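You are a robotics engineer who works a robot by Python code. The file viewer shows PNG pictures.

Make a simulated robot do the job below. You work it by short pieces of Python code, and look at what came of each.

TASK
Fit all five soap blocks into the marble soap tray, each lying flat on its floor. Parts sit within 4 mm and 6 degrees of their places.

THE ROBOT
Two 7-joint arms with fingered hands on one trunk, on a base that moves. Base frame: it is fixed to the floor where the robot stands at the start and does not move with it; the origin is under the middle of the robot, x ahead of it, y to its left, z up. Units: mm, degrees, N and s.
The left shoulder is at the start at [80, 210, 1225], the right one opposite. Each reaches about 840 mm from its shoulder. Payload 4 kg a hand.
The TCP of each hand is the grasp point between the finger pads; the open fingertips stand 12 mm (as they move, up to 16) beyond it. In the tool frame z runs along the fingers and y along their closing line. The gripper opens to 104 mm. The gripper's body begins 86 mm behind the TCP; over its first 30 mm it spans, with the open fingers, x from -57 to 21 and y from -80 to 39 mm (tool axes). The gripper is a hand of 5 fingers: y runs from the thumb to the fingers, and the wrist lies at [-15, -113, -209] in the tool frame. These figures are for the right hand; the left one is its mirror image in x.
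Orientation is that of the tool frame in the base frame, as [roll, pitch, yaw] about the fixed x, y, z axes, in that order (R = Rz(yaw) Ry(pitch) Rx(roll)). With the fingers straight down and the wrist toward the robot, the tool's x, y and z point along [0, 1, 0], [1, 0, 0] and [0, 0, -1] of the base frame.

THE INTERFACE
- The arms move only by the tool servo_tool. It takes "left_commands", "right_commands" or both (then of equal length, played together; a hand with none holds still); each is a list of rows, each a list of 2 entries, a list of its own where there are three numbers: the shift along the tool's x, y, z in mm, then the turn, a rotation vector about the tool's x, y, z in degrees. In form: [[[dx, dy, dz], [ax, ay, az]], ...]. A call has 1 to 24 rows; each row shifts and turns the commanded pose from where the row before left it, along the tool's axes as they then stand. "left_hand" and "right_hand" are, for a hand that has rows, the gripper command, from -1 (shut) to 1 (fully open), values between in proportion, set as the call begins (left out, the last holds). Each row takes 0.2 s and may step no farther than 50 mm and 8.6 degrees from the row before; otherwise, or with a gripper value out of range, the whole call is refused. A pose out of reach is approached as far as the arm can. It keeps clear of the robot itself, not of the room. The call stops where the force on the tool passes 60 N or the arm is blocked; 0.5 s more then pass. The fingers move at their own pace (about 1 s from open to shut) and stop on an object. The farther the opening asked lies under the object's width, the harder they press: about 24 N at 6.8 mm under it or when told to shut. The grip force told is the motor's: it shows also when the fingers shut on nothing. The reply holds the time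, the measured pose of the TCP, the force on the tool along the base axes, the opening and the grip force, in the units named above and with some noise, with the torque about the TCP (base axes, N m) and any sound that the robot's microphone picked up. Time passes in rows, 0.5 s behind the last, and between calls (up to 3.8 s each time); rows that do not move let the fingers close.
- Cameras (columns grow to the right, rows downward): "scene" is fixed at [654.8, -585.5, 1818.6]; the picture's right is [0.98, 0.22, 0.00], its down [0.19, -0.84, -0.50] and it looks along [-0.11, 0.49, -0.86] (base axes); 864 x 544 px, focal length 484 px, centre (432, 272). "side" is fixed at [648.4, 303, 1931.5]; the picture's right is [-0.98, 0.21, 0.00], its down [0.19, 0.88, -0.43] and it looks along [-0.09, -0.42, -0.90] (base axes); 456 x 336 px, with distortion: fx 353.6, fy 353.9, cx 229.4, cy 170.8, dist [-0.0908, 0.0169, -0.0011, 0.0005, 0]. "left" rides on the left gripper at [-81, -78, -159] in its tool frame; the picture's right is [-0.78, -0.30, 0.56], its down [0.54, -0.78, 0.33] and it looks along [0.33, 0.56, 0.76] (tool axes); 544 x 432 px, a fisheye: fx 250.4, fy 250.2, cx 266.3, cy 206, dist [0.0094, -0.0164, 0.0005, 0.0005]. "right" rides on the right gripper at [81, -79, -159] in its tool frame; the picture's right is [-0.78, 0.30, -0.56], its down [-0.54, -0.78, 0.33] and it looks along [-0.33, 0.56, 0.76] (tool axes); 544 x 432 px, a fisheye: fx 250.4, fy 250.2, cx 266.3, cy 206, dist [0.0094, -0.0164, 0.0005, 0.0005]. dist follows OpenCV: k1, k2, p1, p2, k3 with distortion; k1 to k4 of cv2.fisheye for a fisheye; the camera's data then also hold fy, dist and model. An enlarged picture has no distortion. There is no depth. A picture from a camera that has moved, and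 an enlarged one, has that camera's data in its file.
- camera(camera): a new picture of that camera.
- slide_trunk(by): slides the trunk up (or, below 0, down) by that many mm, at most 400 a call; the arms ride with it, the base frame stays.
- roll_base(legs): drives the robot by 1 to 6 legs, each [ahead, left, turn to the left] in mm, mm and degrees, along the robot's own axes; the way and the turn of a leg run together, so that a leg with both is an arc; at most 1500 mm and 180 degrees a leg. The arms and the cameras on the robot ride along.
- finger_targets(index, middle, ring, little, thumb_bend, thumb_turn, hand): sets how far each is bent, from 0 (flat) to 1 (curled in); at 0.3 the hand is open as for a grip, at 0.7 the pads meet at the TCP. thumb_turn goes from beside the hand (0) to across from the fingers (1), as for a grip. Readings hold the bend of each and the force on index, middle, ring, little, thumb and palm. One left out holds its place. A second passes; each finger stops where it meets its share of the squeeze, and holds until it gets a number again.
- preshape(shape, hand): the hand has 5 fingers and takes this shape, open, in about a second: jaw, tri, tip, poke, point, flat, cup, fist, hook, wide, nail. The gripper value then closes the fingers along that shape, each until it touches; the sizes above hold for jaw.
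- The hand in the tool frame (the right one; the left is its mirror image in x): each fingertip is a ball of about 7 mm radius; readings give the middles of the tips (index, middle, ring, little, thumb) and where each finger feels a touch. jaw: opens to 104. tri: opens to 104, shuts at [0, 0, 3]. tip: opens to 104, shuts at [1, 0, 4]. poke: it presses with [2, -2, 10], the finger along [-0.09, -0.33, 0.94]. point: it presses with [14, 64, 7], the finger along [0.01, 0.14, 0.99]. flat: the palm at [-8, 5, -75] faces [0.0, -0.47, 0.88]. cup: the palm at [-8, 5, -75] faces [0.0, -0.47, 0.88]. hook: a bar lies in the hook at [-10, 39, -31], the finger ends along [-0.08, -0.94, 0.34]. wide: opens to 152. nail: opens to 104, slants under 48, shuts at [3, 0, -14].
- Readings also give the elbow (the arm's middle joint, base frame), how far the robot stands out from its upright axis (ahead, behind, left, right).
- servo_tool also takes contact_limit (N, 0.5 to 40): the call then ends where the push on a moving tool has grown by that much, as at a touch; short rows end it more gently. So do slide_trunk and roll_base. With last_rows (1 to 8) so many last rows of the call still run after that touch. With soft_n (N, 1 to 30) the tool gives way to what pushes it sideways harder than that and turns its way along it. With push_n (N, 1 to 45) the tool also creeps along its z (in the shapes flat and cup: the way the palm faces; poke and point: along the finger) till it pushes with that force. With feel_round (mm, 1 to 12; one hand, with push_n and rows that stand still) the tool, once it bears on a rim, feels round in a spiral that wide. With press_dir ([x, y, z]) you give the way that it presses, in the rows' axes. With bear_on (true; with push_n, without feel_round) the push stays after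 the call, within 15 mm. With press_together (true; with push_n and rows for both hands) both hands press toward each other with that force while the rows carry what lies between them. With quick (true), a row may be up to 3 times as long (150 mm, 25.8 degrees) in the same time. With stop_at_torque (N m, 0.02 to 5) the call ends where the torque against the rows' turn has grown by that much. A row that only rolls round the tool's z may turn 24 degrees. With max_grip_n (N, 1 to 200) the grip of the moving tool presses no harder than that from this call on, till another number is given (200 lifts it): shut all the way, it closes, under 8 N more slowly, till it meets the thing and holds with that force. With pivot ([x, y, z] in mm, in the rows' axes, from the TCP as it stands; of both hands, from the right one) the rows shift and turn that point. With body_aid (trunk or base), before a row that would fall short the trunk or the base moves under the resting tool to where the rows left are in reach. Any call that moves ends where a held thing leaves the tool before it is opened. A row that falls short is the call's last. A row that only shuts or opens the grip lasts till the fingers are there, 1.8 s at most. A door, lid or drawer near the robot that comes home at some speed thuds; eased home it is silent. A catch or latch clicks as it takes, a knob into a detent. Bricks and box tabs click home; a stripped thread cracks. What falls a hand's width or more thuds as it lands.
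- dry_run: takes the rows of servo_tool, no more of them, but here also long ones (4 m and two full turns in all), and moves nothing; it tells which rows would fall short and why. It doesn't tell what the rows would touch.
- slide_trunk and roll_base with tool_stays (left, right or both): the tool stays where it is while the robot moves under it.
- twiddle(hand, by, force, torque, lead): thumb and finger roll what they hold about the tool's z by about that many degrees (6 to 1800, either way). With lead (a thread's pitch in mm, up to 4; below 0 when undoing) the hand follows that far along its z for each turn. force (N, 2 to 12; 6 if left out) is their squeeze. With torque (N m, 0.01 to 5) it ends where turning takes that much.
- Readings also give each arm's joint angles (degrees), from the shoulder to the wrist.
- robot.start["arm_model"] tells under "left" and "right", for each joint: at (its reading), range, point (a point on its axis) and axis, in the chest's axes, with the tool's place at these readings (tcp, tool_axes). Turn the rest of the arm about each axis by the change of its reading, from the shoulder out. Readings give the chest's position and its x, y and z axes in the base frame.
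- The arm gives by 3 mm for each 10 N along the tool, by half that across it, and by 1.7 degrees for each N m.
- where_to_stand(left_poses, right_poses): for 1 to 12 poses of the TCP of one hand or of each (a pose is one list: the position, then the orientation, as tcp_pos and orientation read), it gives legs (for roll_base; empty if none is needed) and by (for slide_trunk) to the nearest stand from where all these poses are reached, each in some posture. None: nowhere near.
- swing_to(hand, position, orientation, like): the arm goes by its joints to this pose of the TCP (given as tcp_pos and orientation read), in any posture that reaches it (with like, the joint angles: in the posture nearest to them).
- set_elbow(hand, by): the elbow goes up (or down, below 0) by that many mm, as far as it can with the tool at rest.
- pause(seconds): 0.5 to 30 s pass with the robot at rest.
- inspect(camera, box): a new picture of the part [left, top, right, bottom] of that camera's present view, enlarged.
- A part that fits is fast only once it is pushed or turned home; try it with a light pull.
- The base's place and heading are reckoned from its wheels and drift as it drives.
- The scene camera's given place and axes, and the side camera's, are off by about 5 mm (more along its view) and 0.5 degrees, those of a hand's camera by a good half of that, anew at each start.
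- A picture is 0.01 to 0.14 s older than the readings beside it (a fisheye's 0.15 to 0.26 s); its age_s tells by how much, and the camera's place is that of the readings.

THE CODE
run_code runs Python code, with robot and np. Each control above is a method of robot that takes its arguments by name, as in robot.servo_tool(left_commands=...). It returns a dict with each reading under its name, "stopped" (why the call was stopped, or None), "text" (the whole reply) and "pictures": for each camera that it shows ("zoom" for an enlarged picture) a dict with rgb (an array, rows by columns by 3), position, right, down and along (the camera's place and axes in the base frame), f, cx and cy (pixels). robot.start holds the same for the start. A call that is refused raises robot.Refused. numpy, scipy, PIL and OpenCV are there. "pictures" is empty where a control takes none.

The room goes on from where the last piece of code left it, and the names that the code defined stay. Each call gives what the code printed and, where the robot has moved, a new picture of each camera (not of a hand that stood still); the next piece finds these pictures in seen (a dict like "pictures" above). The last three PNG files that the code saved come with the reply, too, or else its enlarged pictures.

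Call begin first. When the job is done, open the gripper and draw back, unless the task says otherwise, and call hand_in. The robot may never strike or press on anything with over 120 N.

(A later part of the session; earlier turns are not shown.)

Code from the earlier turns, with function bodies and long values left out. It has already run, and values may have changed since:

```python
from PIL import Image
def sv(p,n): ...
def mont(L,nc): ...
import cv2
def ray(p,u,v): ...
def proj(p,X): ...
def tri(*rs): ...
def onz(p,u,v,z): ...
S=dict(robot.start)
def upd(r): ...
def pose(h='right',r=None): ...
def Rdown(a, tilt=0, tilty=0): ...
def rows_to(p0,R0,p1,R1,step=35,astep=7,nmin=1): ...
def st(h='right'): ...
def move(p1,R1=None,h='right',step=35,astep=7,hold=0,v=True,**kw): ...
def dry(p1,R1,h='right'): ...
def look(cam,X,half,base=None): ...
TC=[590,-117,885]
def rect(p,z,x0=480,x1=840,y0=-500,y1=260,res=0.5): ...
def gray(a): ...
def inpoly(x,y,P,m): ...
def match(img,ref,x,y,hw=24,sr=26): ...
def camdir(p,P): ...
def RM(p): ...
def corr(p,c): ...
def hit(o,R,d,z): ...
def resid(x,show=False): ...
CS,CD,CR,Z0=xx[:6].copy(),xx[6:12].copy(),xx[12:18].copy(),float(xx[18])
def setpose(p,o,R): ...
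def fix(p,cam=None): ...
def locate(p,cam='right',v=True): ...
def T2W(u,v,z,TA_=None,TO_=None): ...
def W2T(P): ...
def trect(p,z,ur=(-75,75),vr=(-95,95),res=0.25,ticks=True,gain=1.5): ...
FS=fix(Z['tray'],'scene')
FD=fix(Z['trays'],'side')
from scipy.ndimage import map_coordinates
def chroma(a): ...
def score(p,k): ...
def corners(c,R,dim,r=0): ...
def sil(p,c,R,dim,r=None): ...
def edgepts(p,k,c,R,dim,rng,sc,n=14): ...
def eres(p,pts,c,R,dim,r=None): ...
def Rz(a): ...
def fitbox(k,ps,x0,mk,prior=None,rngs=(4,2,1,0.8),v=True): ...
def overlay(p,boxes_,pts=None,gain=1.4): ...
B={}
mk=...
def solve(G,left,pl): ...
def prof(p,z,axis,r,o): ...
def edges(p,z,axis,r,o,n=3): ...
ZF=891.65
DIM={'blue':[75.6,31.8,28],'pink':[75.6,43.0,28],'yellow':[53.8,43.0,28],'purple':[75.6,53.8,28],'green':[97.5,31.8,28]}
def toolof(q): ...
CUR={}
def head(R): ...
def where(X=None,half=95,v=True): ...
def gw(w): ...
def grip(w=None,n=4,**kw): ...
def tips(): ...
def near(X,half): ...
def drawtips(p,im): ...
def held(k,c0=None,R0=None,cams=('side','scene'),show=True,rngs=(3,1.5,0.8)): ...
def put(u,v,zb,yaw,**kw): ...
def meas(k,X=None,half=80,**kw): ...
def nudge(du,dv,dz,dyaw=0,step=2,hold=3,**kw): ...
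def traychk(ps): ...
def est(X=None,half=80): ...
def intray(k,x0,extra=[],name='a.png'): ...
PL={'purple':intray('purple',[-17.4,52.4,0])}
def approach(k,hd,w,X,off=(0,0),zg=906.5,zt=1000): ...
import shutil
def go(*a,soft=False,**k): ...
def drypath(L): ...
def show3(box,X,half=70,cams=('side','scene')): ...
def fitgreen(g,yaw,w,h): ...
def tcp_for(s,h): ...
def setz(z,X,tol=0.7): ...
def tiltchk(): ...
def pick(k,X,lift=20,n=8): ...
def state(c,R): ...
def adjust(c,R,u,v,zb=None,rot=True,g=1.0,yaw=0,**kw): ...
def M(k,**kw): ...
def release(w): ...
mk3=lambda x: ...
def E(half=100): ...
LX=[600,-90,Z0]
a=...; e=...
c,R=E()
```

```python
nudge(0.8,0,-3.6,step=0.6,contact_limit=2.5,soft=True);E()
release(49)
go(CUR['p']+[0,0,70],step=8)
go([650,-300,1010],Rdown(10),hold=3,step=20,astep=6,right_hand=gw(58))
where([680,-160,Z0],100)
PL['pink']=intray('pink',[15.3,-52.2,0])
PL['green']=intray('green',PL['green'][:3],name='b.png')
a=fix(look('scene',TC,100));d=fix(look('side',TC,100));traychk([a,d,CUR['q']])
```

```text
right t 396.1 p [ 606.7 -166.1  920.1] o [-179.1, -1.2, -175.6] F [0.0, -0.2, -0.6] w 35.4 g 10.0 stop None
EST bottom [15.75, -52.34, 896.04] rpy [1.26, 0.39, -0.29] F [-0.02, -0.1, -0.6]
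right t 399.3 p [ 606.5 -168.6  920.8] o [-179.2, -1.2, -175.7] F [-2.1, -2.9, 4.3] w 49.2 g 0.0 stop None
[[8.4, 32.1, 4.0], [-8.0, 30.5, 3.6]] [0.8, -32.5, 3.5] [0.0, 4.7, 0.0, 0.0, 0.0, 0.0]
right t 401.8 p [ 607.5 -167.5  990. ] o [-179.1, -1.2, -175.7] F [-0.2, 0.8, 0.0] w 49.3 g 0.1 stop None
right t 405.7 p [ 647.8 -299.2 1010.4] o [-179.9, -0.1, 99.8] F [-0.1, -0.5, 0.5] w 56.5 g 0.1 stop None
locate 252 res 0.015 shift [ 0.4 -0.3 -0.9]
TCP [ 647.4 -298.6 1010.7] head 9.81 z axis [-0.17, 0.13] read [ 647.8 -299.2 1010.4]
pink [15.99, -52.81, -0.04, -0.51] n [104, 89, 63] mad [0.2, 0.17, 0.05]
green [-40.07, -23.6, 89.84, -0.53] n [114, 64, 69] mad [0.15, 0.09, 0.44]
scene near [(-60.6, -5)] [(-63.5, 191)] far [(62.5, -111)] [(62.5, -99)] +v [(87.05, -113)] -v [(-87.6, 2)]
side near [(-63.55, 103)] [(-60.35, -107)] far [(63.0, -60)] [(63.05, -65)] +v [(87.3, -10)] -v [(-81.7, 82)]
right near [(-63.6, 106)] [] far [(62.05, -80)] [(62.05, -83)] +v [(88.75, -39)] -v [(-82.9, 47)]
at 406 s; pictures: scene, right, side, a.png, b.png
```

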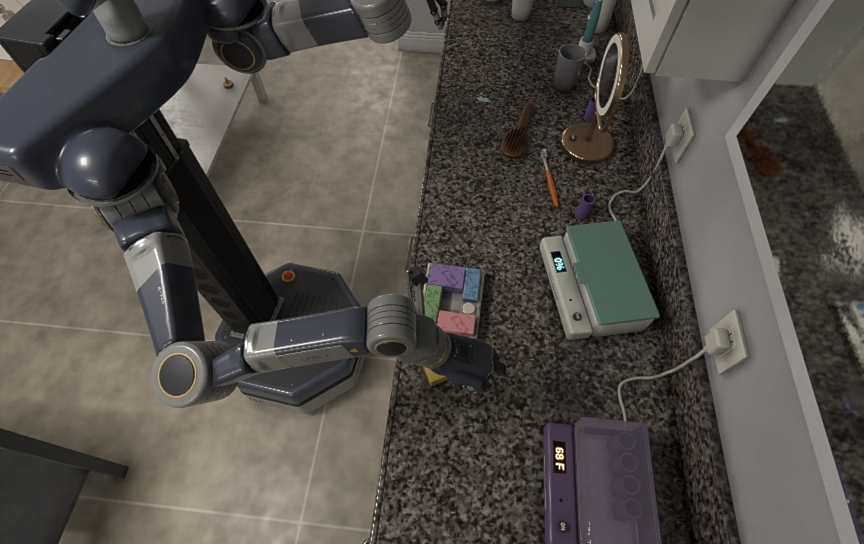

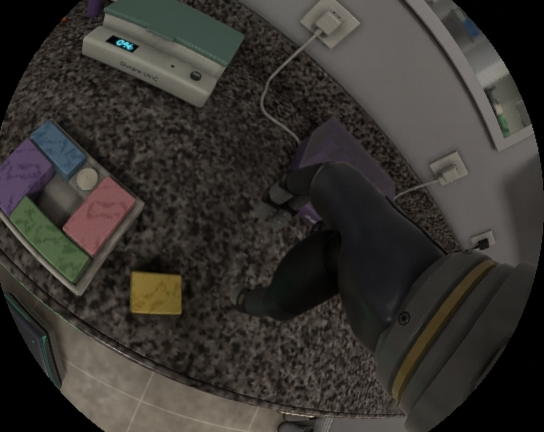

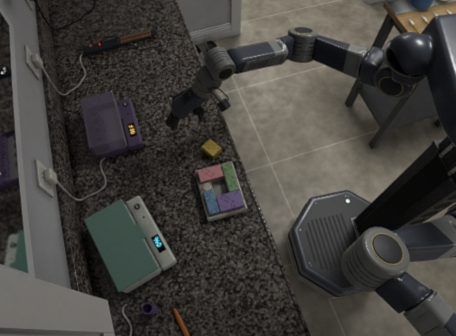

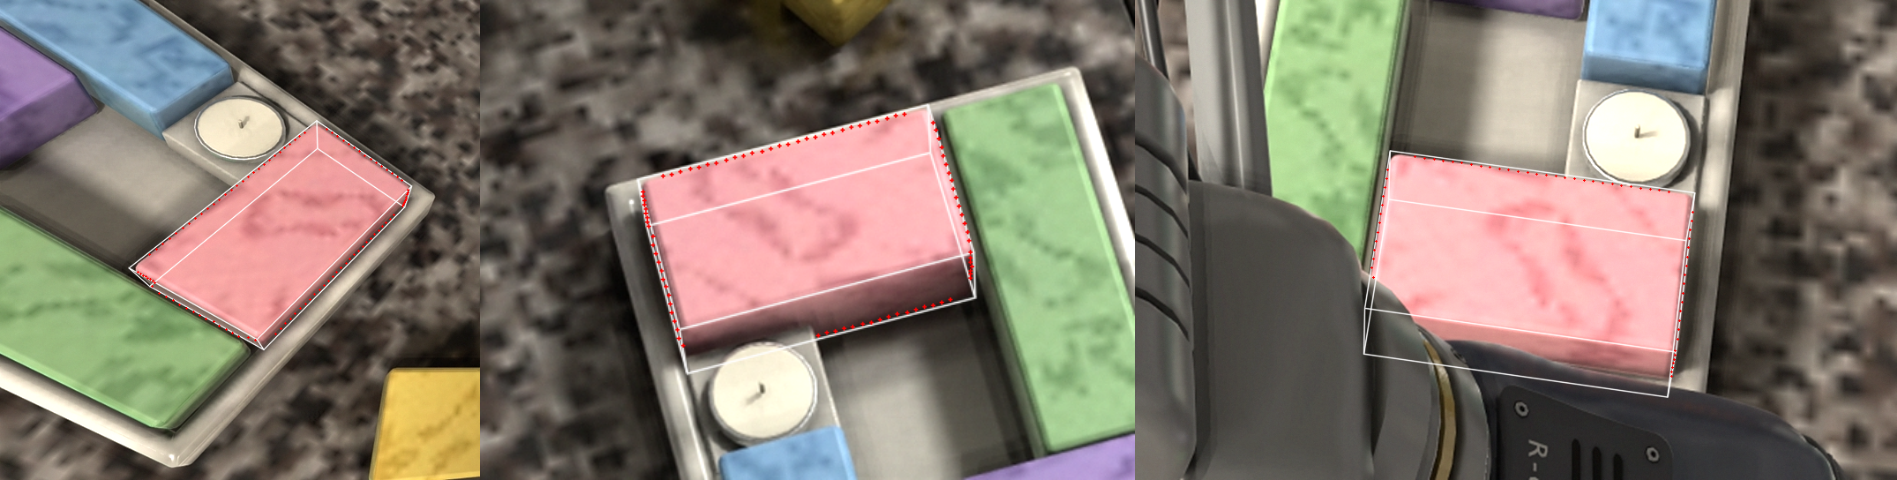

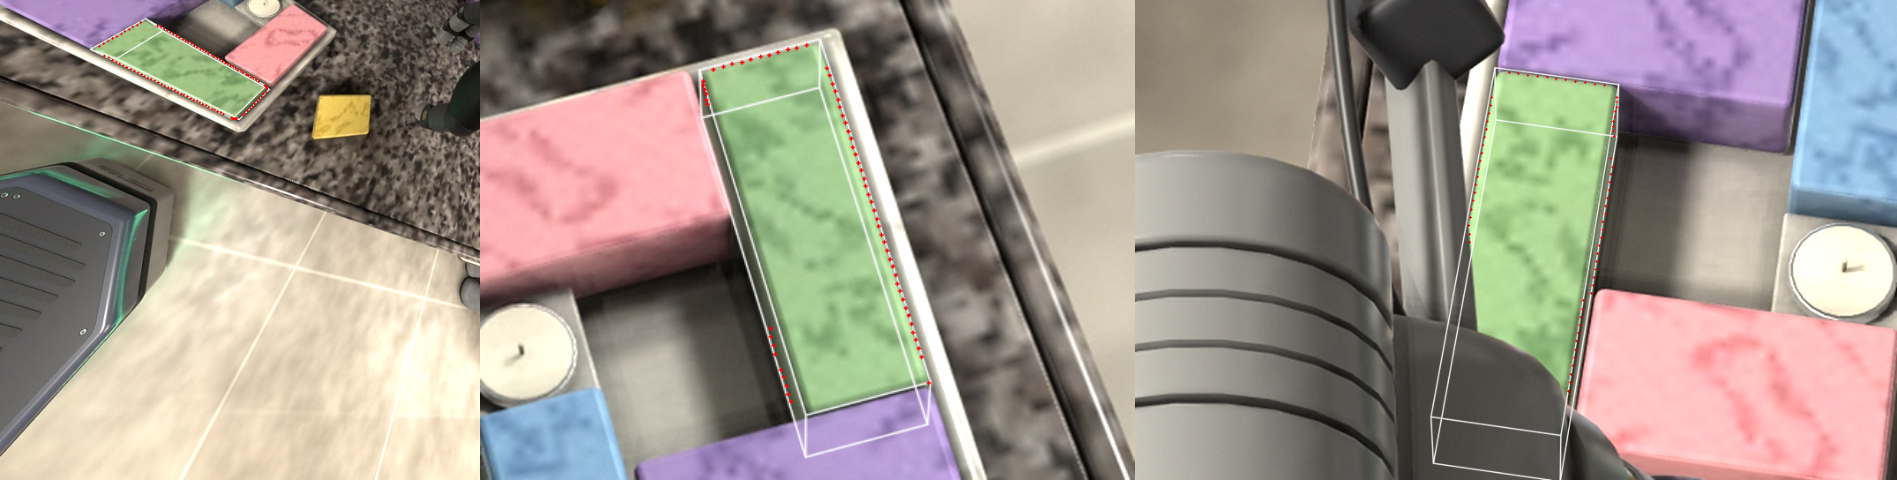

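```python
b=B['yellow']
ps=[fix(look('side',[b[0],b[1],894],60)),near([b[0],b[1],894],50)]
b,_=fitbox('yellow',ps,b,mk,rngs=(3,1.5,1,0.8));B['yellow']=b
YX=[670,-230,Z0]
approach('yellow',b[2]+90,58,YX,zg=904.2,zt=985)
setz(904.2,YX,tol=0.5)
```

```text
yellow [588.4, -265.92, -55.24, 53.4, 42.7, 27.65] n [78, 86] mad [0.1, 0.05]
every row is in reach
right t 407.1 p [ 589.6 -265.1  985.3] o [179.7, 0.3, 124.8] F [-0.6, 0.0, 0.0] w 56.5 g 0.0 stop None
right t 408.5 p [ 587.2 -266.8  934.2] o [179.7, 0.2, 124.7] F [-0.1, 0.8, 0.0] w 56.5 g 0.1 stop None
locate 49 res 0.019 shift [-0.2 -0.5  0.6]
TCP [ 587.8 -266.9  934.8] head 34.74 z axis [0.33, -0.03] read [ 587.2 -266.8  934.2]
right t 410.8 p [ 589.5 -266.3  903.2] o [-179.7, 0.1, 124.7] F [-0.8, -0.3, 0.3] w 56.5 g 0.0 stop None
locate 54 res 0.02 shift [-0.7  0.7 -0. ]
TCP [ 588.5 -266.3  904.2] head 34.75 z axis [-0.24, -0.21] read [ 589.5 -266.3  903.2]
[[ 613.1 -238.4  899.9]
 [ 623.1 -252.6  900. ]
 [ 558.1 -288.1  901. ]] want [ 588.4 -265.9    0. ]
TCP [ 588.5 -266.3  904.2]
at 411 s; pictures: scene, right, side, a.png
```

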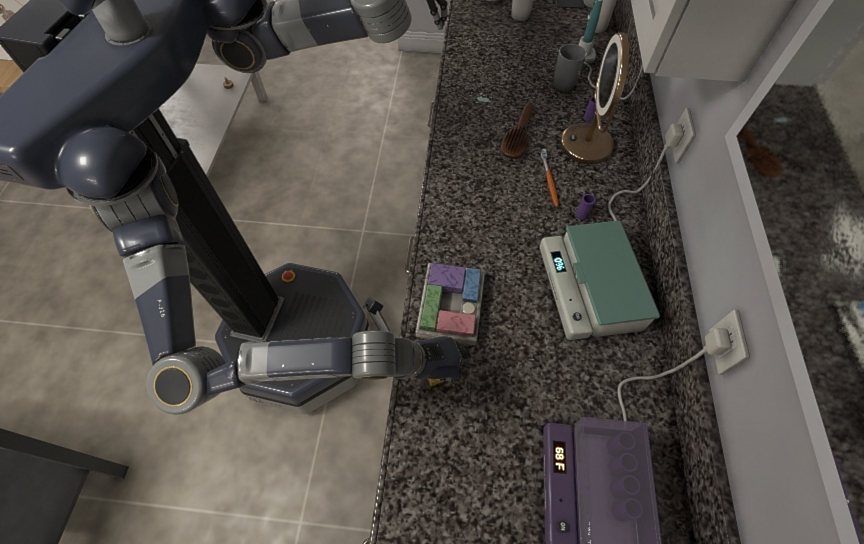

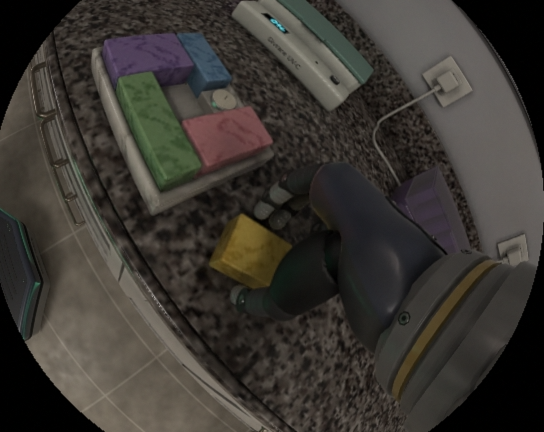

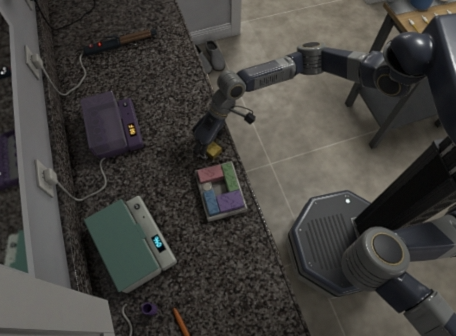

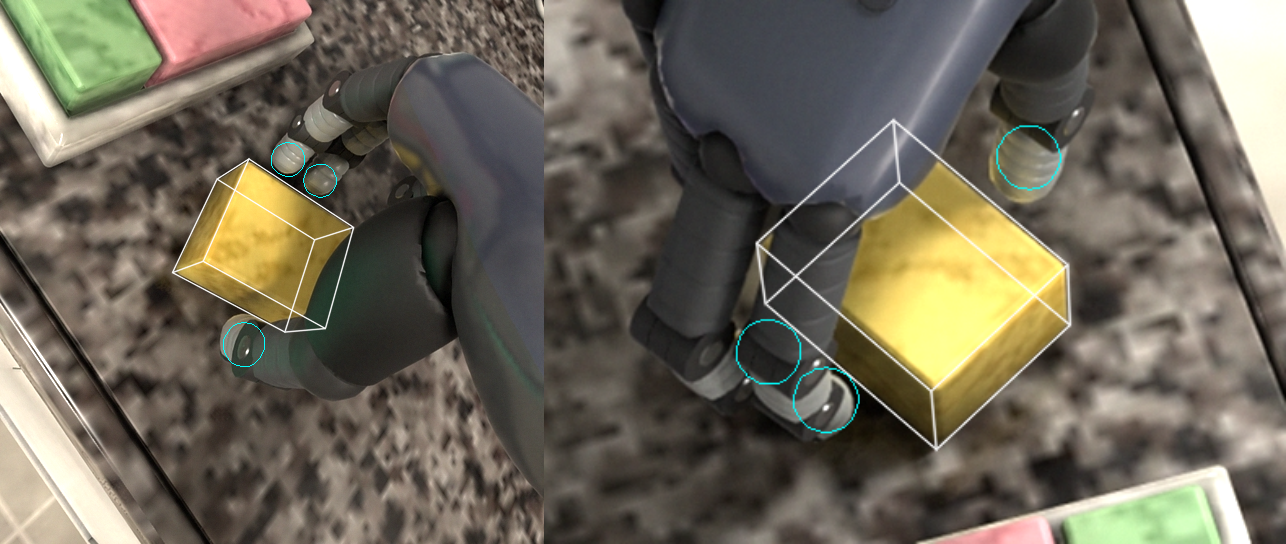

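```python
DIM['yellow']=[53.5,42.7,27.8]
c,R=pick('yellow',YX,lift=12,n=8)
shutil.copy('a.png','b.png')
assert abs(CUR['bc'][2]-10.6)<1.5
go(CUR['p']+[0,0,48],step=8)
put(-1.4,-3.0,938,-90,step=15,astep=5)
put(-1.4,-3.0,925,-90,step=6,hold=3)
LX=[640,-20,Z0]
where(LX,100)
c,R=M('yellow')
```

```text
right t 413.2 p [ 589.5 -266.4  903.3] o [-179.7, 0.1, 124.7] F [0.2, 1.0, 0.0] w 38.9 g 7.6 stop None
[[9.2, 26.2, 4.2], [-8.0, 25.9, 3.7]] [-0.6, -27.8, 3.0] [3.8, 3.7, 0.0, 0.1, 7.5, 0.0]
[[8.6, 20.7, 3.6], [-7.8, 20.7, 3.7], None, None, [0.0, -22.1, 2.8]]
right t 414.5 p [ 587.5 -264.9  914.7] o [-179.7, 0.1, 124.7] F [0.6, -0.5, -1.9] w 38.9 g 8.2 stop None
locate 51 res 0.021 shift [-0.3 -0.4  0.4]
TCP [ 589.1 -265.8  916.2] head 34.81 z axis [-0.28, -0.18] read [ 587.5 -264.9  914.7]
yellow [0.96, 1.17, -1.23, 0.09, -0.56, 0.04] n [48, 33, 2] mad [0.05, 0.12, 0.85]
BLOCK uv [-11.07, -147.34] bottom z 890.47 rpy [0.25, 0.51, -149.25] in tool [ 0.7  0.9 11.7]
right t 416.2 p [ 589.8 -266.4  963.7] o [-179.7, 0.1, 124.7] F [0.2, 0.5, -1.4] w 38.9 g 8.1 stop None
right t 418.9 p [ 588.5 -120.8  963.3] o [-179.1, -0.3, 94.2] F [-0.5, 0.2, -1.0] w 38.9 g 7.7 stop None
right t 420.2 p [ 589.3 -119.8  949.6] o [-179.1, -0.3, 94.3] F [-0.4, -0.3, -1.2] w 38.5 g 8.6 stop None
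locate 234 res 0.019 shift [ 1.1 -1.  -0.5]
TCP [ 589.9 -119.3  950.1] head 4.31 z axis [-0.89, 0.24] read [ 589.3 -119.8  949.6]
yellow [-0.51, -0.03, 1.04, 0.46, 1.26, 0.94] n [55, 61, 40] mad [0.23, 0.16, 0.14]
BLOCK uv [-0.07, -1.49] bottom z 925.39 rpy [-0.61, -1.25, -178.8] in tool [ 0.7  0.3 10.7]
>> bottom [-0.38, -1.35, 925.49] rpy [0.61, 1.25, 1.2] F [0.21, 0.01, -0.65]
at 420 s; pictures: scene, right, side, b.png, a.png
```

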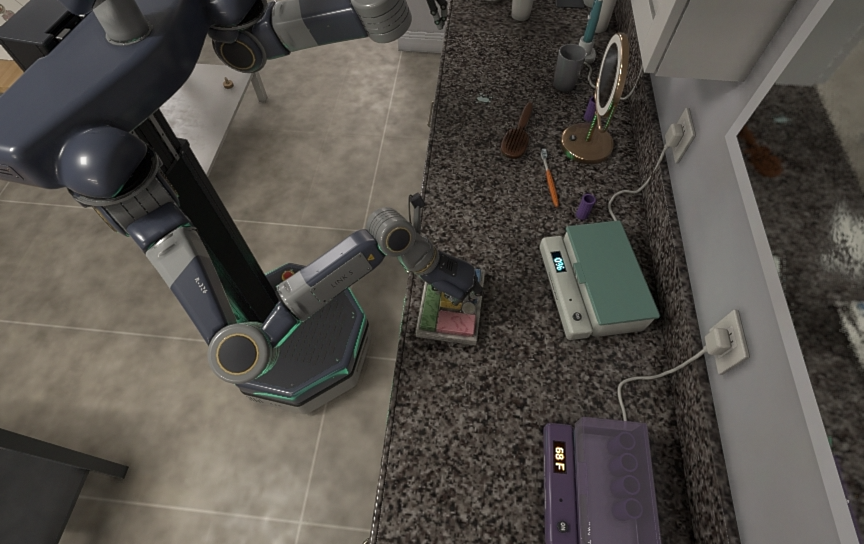

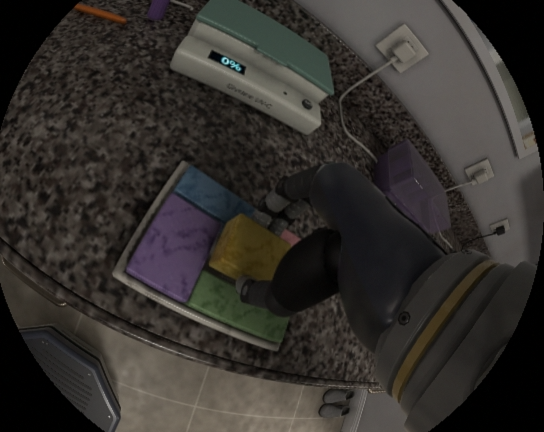

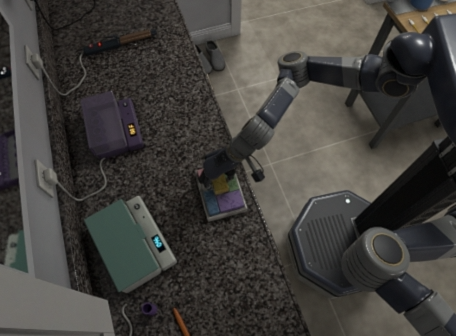

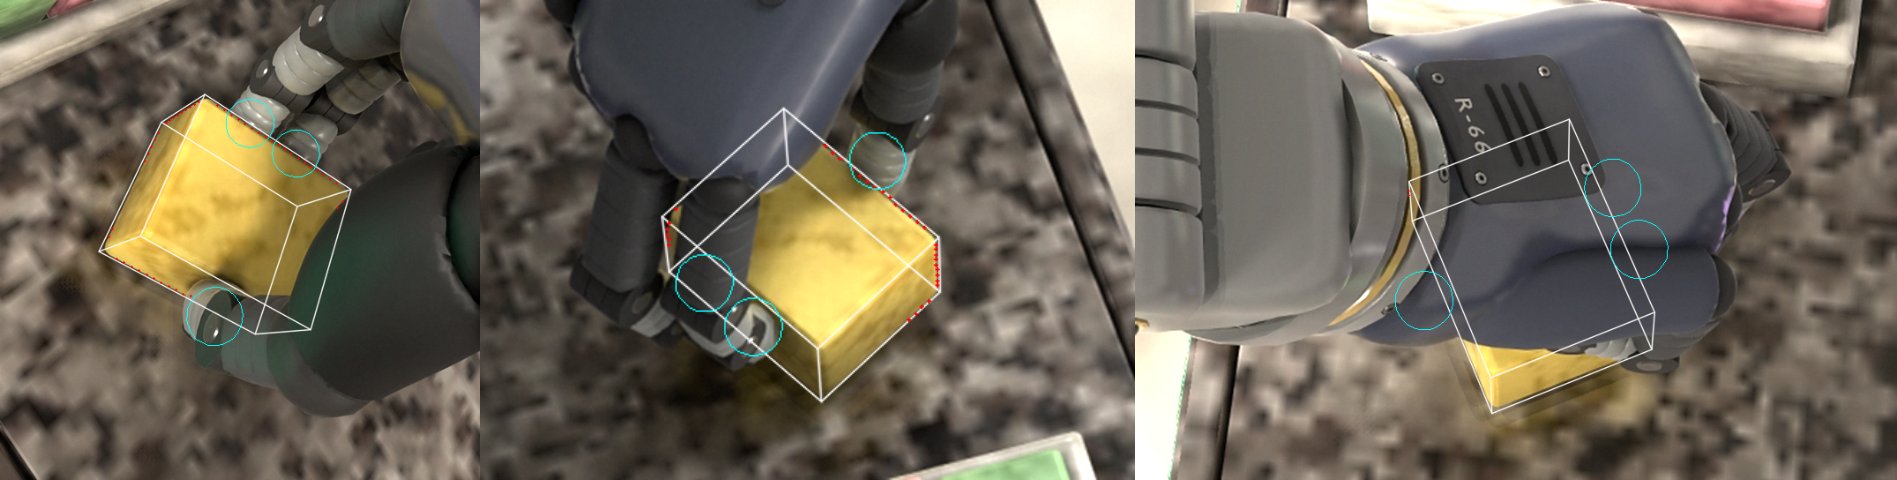

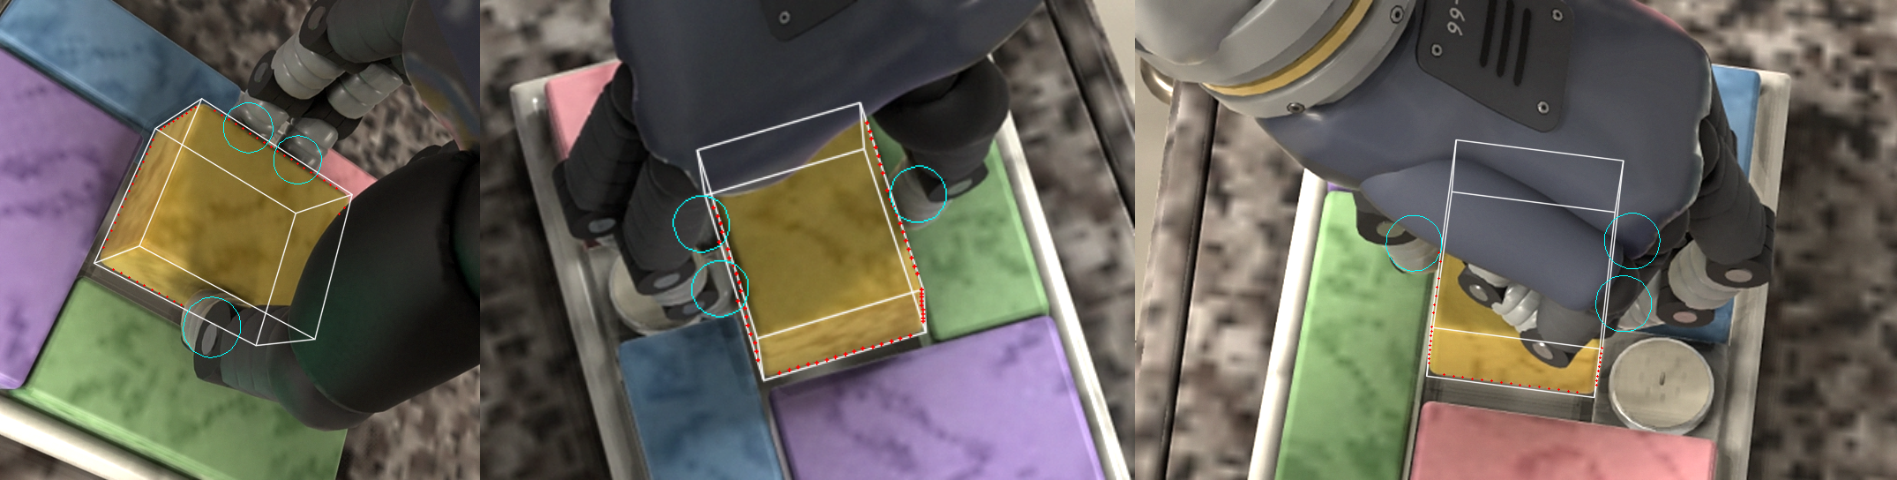

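```python
adjust(c,R,-1.5,-3.0,922.5,g=0.7);c,R=M('yellow');e,a=state(c,R)
for i in range(3):
    if abs(e[1]+3)<0.6 and abs(e[0]+1.5)<0.5: break
    nudge(0.5*(-1.5-e[0]),0.5*(-3-e[1]),0,v=False);c,R=M('yellow');e,a=state(c,R)
```

```text
right t 421.3 p [ 587.4 -121.8  947. ] o [179.4, -0.5, 93.3] F [0.6, -0.5, -0.5] w 37.6 g 7.7 stop None
yellow [-0.22, -0.15, -0.42, -0.89, -1.37, -0.72] n [54, 50, 36] mad [0.29, 0.08, 0.12]
BLOCK uv [-2.19, -3.09] bottom z 922.3 rpy [0.2, 1.43, 179.5] in tool [ 0.6  0.1 11.1]
>> bottom [-1.84, -3.14, 922.41] rpy [-0.2, -1.43, -0.5] F [0.04, 0.23, -1.05]
at 421 s; pictures: scene, side, a.png
```

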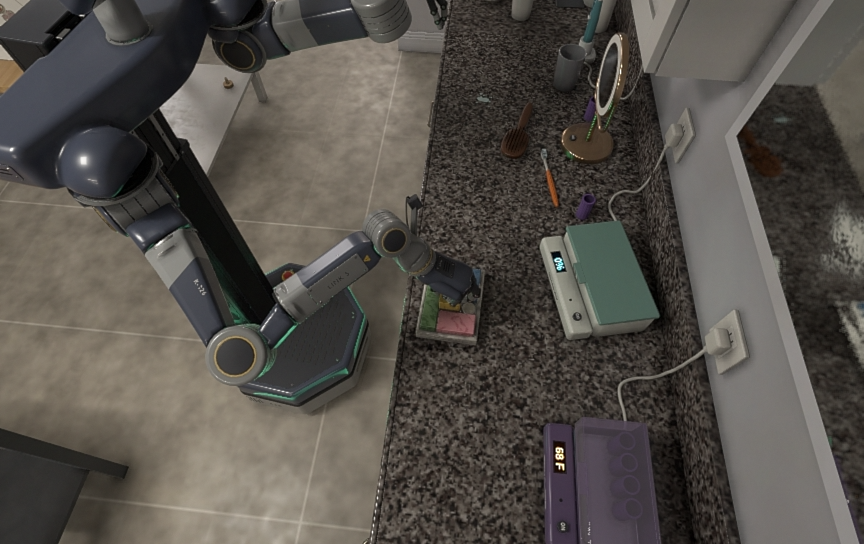

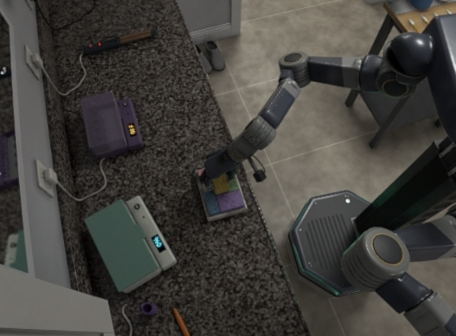

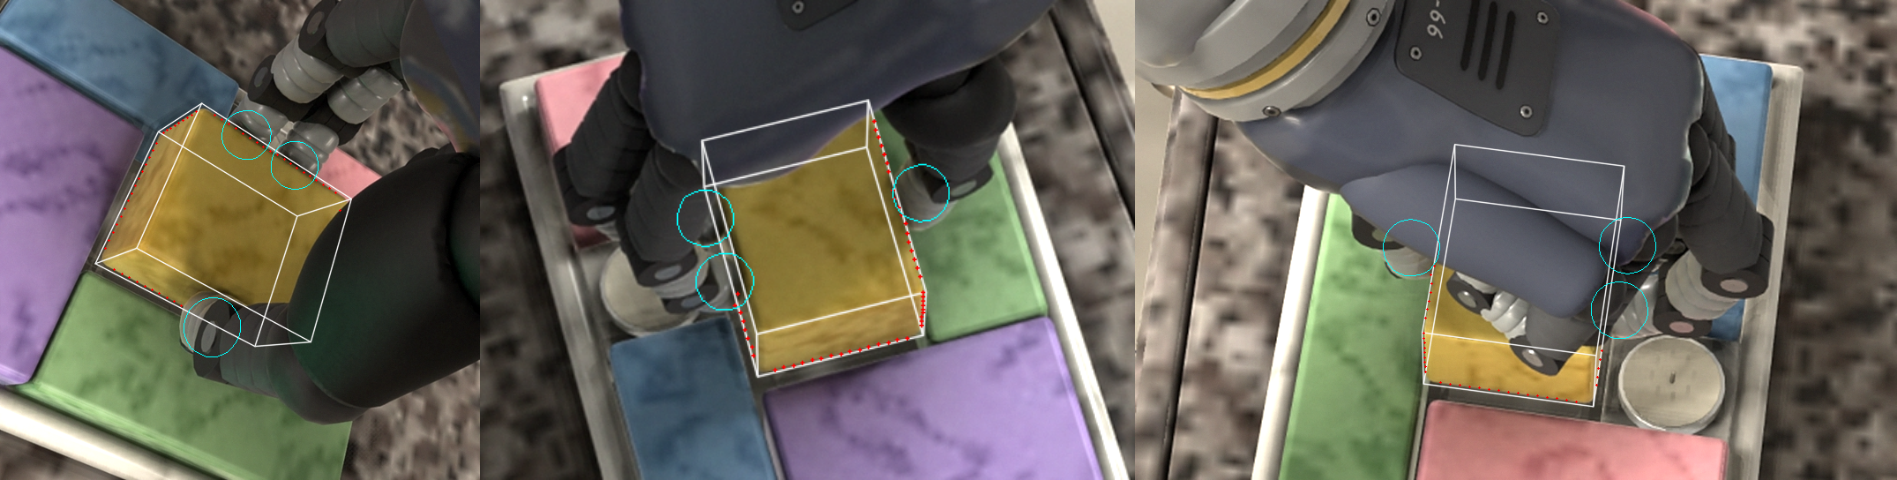

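```python
BC,BR=CUR['bc'].copy(),CUR['bR'].copy()
nudge(0.2,0,909-e[2],step=1,contact_limit=3,soft=True);c,R=E();e,a=state(c,R)
assert not S['stopped']
nudge(0.5*(-1.4-e[0]),0.5*(-3-e[1]),905-e[2],step=0.6,contact_limit=2.5,soft=True);c,R=E();print(S['right_touch'],tips()[:,2])
show3([(c,R,DIM['yellow'])],c,55)
```

```text
right t 424.9 p [ 586.9 -120.7  933.3] o [179.4, -0.5, 93.3] F [0.1, -0.3, 0.0] w 37.6 g 8.3 stop None
EST bottom [-2.11, -3.07, 908.18] rpy [-0.2, -1.39, -0.46] F [-0.1, 0.24, -0.62]
!! resync 
trunk travel left (down, up): [-596.0, 244.0]
robot x, y, heading: [0.2, 0.3, -0.4]
stands out: [651.0, 270.0, 564.0, 453.0]
chest position: [4.0, 0.2, 1220.9]
chest axes: [[1.0, 0.0, -0.0029], [0.0, 1.0, -0.0004], [0.0029, 0.0004, 1.0]]
stopped in row 6 (right hand): the force on the tool changed by as much as was asked; the commanded pose now lies on the row's line, as far along as the tool got
right t 426.6 p [ 588.5 -120.5  932.9] o [179.5, -0.5, 93.3] F [0.0, 0.5, -0.6] w 37.6 g 8.0 stop stopped in row 6 (right hand): the force on the tool changed by as much as was asked; the commanded pose now lies on the row's line, as far along as the tool got
EST bottom [-1.44, -3.28, 907.45] rpy [-0.2, -1.27, -0.46] F [-0.1, 0.24, -0.62]
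[[9.5, 19.4, 4.5], [-7.9, 19.8, 4.1], None, None, [0.3, -22.6, 2.3]] [928.6 928.3 929.4]
at 427 s; pictures: scene, right, side, a.png
```

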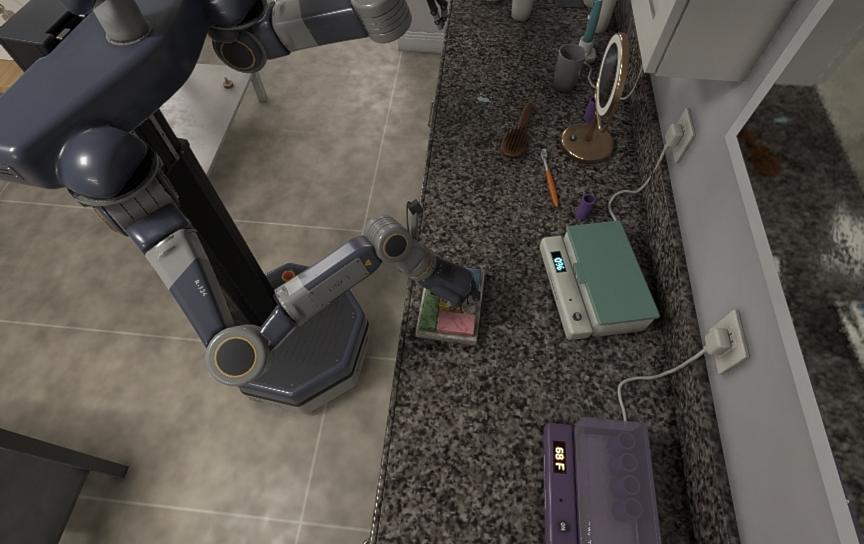

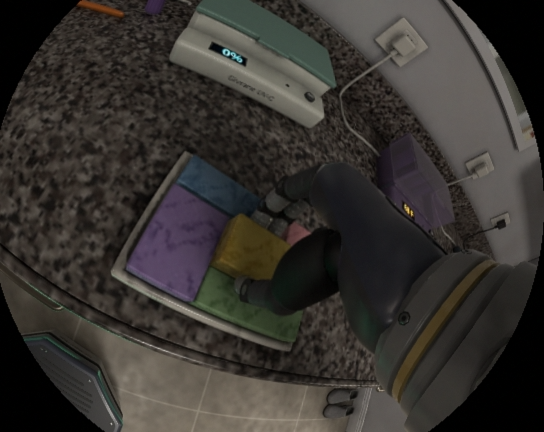

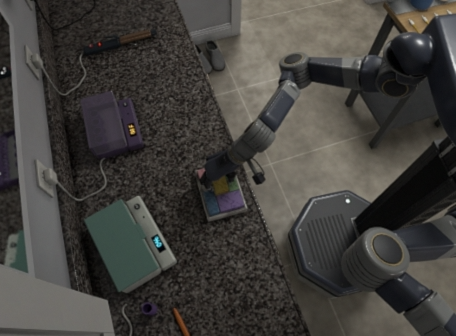

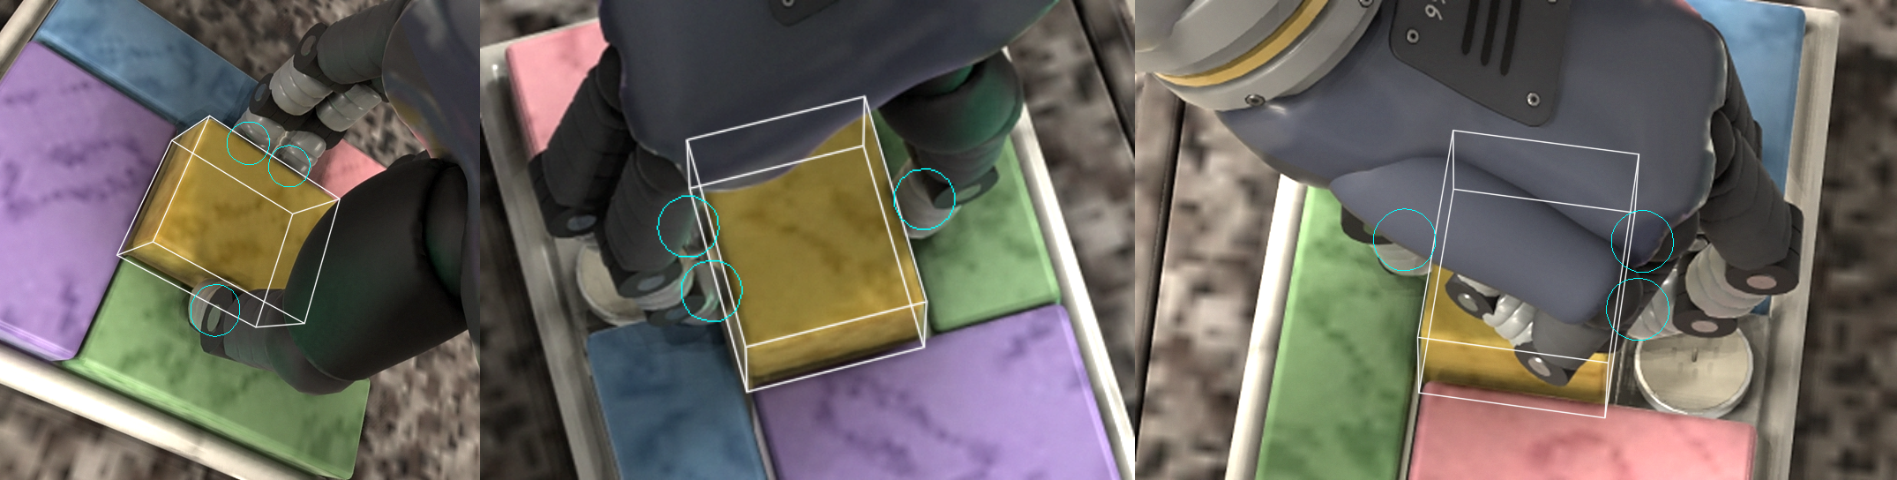

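```python
release(50)
go(CUR['p']+[0,0,70],step=8)
go([640,-200,1010],Rdown(45),hold=3,step=20,astep=6,right_hand=1)
where([640,-60,Z0],100)
PL['yellow']=intray('yellow',[-1.4,-3.2,90])
sv(near(T2W(0,0,915),85),'b.png')
```

```text
right t 429.2 p [ 588.5 -120.5  933. ] o [179.4, -0.5, 93.3] F [0.1, 0.6, 0.6] w 49.3 g 0.2 stop None
[[8.9, 31.7, 3.8], [-9.0, 31.3, 4.3]] [0.7, -32.9, 3.4] [0.1, 0.0, 0.0, 0.0, 0.1, 0.0]
right t 431.5 p [ 588.2 -120.9 1001.4] o [179.5, -0.5, 93.4] F [0.7, 0.1, 0.4] w 49.3 g 0.0 stop None
right t 433.6 p [ 640.1 -200.5 1009.5] o [-180.0, -0.1, 134.9] F [0.1, 0.2, 0.2] w 100.4 g 0.1 stop None
locate 280 res 0.016 shift [ 0.1 -0.1  0.5]
TCP [ 640.3 -200.2 1010.2] head 45.0 z axis [-0.08, 0.09] read [ 640.1 -200.5 1009.5]
yellow [-2.71, -4.64, 90.15, 0.0] n [43, 66, 0] mad [0.1, 0.06, None]
at 434 s; pictures: scene, right, side, a.png, b.png
```

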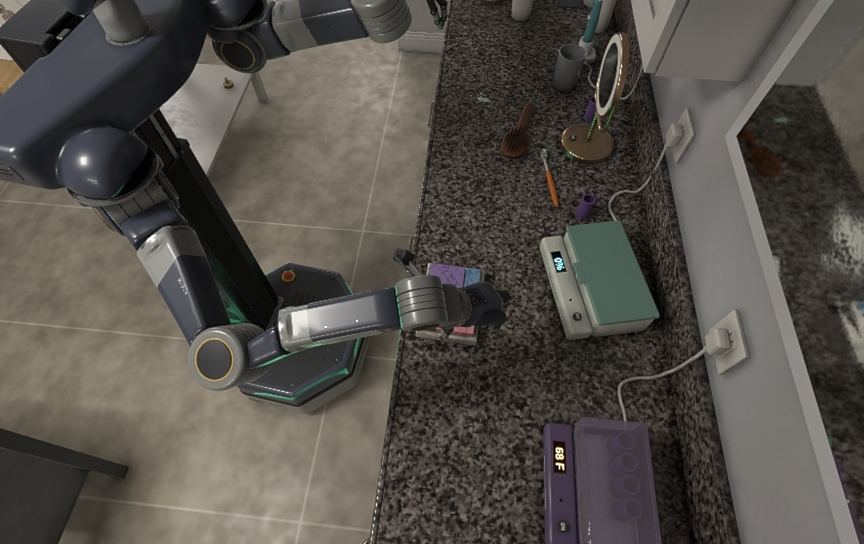

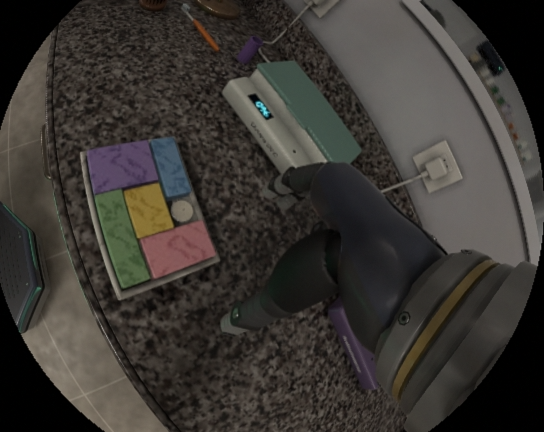

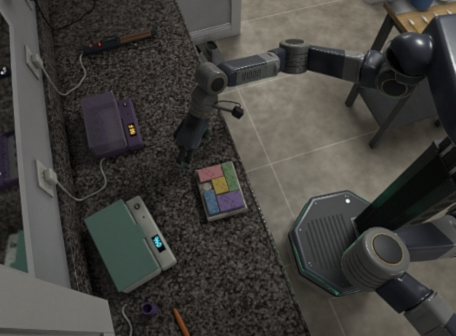

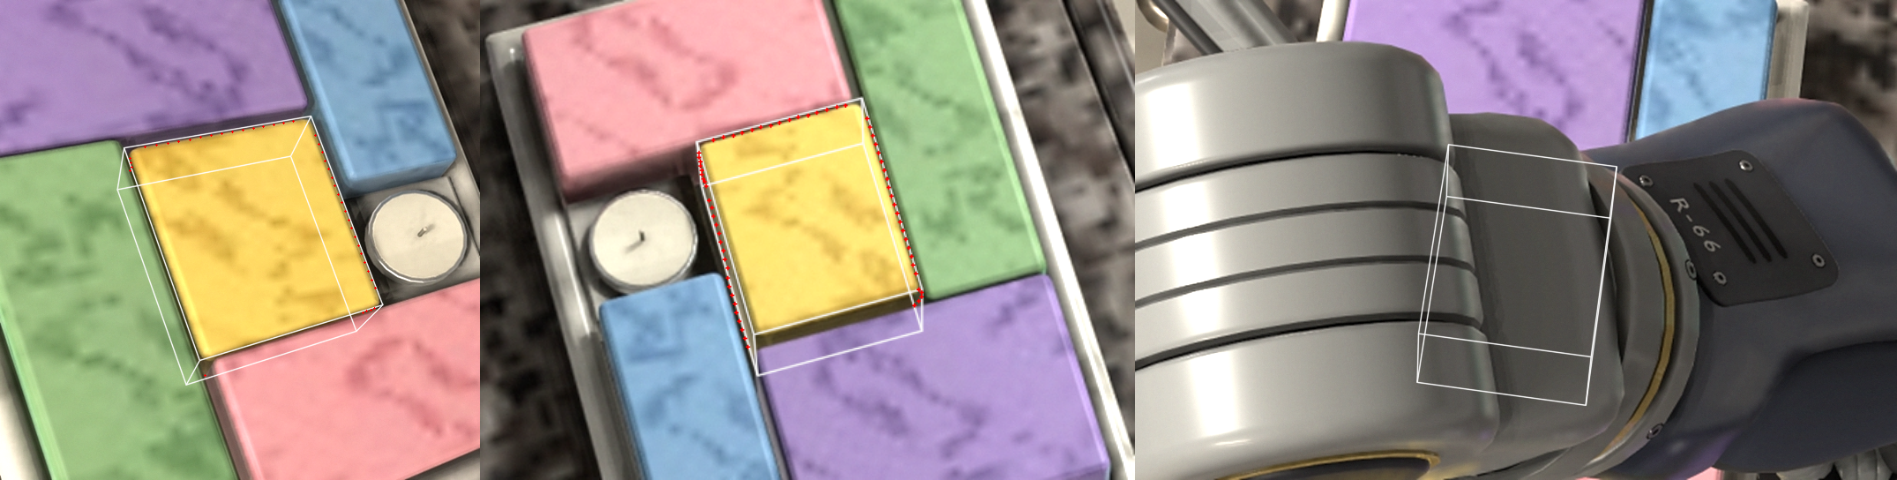

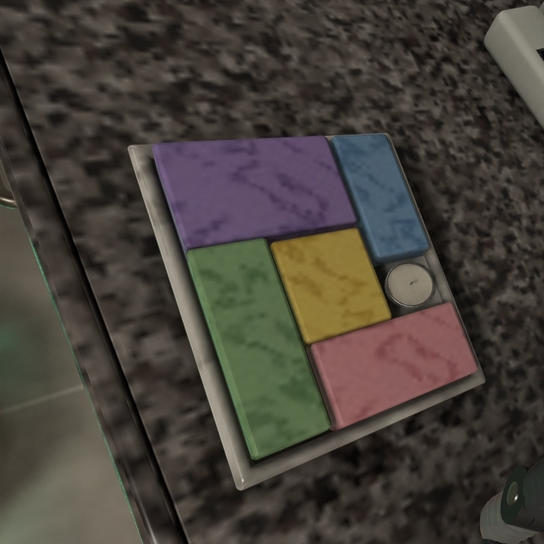

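```python
go([600,-280,1080],Rdown(15),step=25,astep=6)
go([455,-380,1150],Rdown(0),step=25,astep=6,hold=3,right_hand=1)
upd(robot.pause(seconds=2))
a=fix(look('scene',[590,-115,915],85));d=fix(look('side',[590,-115,915],85));sv(a,'a.png');sv(d,'b.png')
size={'purple':(75.6,53.8),'green':(31.7,97.5),'blue':(31.7,75.5),'pink':(75.6,42.7),'yellow':(42.7,53.5)}
from scipy.optimize import minimize
for k,(su,sv_) in size.items():
    u0,v0=PL[k][:2]
    U,W=np.meshgrid(np.arange(-su/2+4,su/2-4,0.5),np.arange(-sv_/2+4,sv_/2-4,0.5))
    def samp(p,x):
        uv=proj(p,T2W(U+u0,W+v0,x[0]+np.radians(x[1])*U+np.radians(x[2])*W).reshape(-1,3))
        g=map_coordinates(p['rgb'].astype(float).mean(2),[uv[:,1],uv[:,0]],order=1).reshape(U.shape)
        return (cv2.GaussianBlur(g,(0,0),1.2)-cv2.GaussianBlur(g,(0,0),8)).ravel()
    cost=lambda x:-np.corrcoef(samp(a,x),samp(d,x))[0,1]
    z0=min(np.arange(915,926,0.5),key=lambda z:cost([z,0,0]))
    s=minimize(cost,[z0,0,0],method='Nelder-Mead',options=dict(initial_simplex=np.array([z0,0,0])+np.vstack([np.zeros(3),np.eye(3)*0.5])))
    print(k,'uv',np.round(PL[k][:3],1),'top above floor %.2f tilt %.2f %.2f ncc %.2f'%(s.x[0]-ZF,s.x[1],s.x[2],-s.fun))
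traychk([a,d])
ims=[trect(p,909,(15,60),(-35,8),0.1,ticks=True) for p in (FS,a,FD,d)]
Image.fromarray(np.hstack(ims)).save('c.png');st();st('left')
```

```text
right t 435.4 p [ 598.8 -278.5 1080.9] o [179.7, 0.2, 104.5] F [0.3, -0.5, 0.2] w 100.4 g 0.1 stop None
right t 437.6 p [ 453.6 -378.  1148.6] o [179.8, 0.3, 89.8] F [0.6, 0.0, -0.2] w 100.4 g 0.0 stop None
purple uv [-17.6  52.4  -0.1] top above floor 27.96 tilt 0.04 0.04 ncc 1.00
green uv [-40.1 -23.6  89.8] top above floor 27.94 tilt 0.06 0.01 ncc 1.00
blue uv [37.7 40.7 89.8] top above floor 27.97 tilt -0.15 0.06 ncc 1.00
pink uv [ 16.  -52.8  -0. ] top above floor 27.94 tilt 0.13 0.01 ncc 1.00
yellow uv [-2.7 -4.6 90.2] top above floor 27.97 tilt -0.05 0.10 ncc 1.00
scene near [(-63.45, 180)] [(-63.45, 169)] far [(62.45, -103)] [(62.45, -94)] +v [(87.05, -101)] -v [(-80.35, 21)]
side near [(-63.5, 107)] [(-63.5, 109)] far [(62.95, -61)] [(63.0, -39)] +v [] -v [(-81.7, 84)]
right t 439.6 p [ 453.4 -378.1 1148.7] o [179.8, 0.3, 89.8] F [-0.6, 0.4, -0.9] w 100.4 g 0.1 stop None
left t 439.6 p [ 368.9  500.2 1119.2] o [180.0, -0.1, 89.9] F [-0.6, 0.1, 0.4] w 103.6 g 0.0 stop None
at 440 s; pictures: scene, right, side, a.png, b.png, c.png
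```

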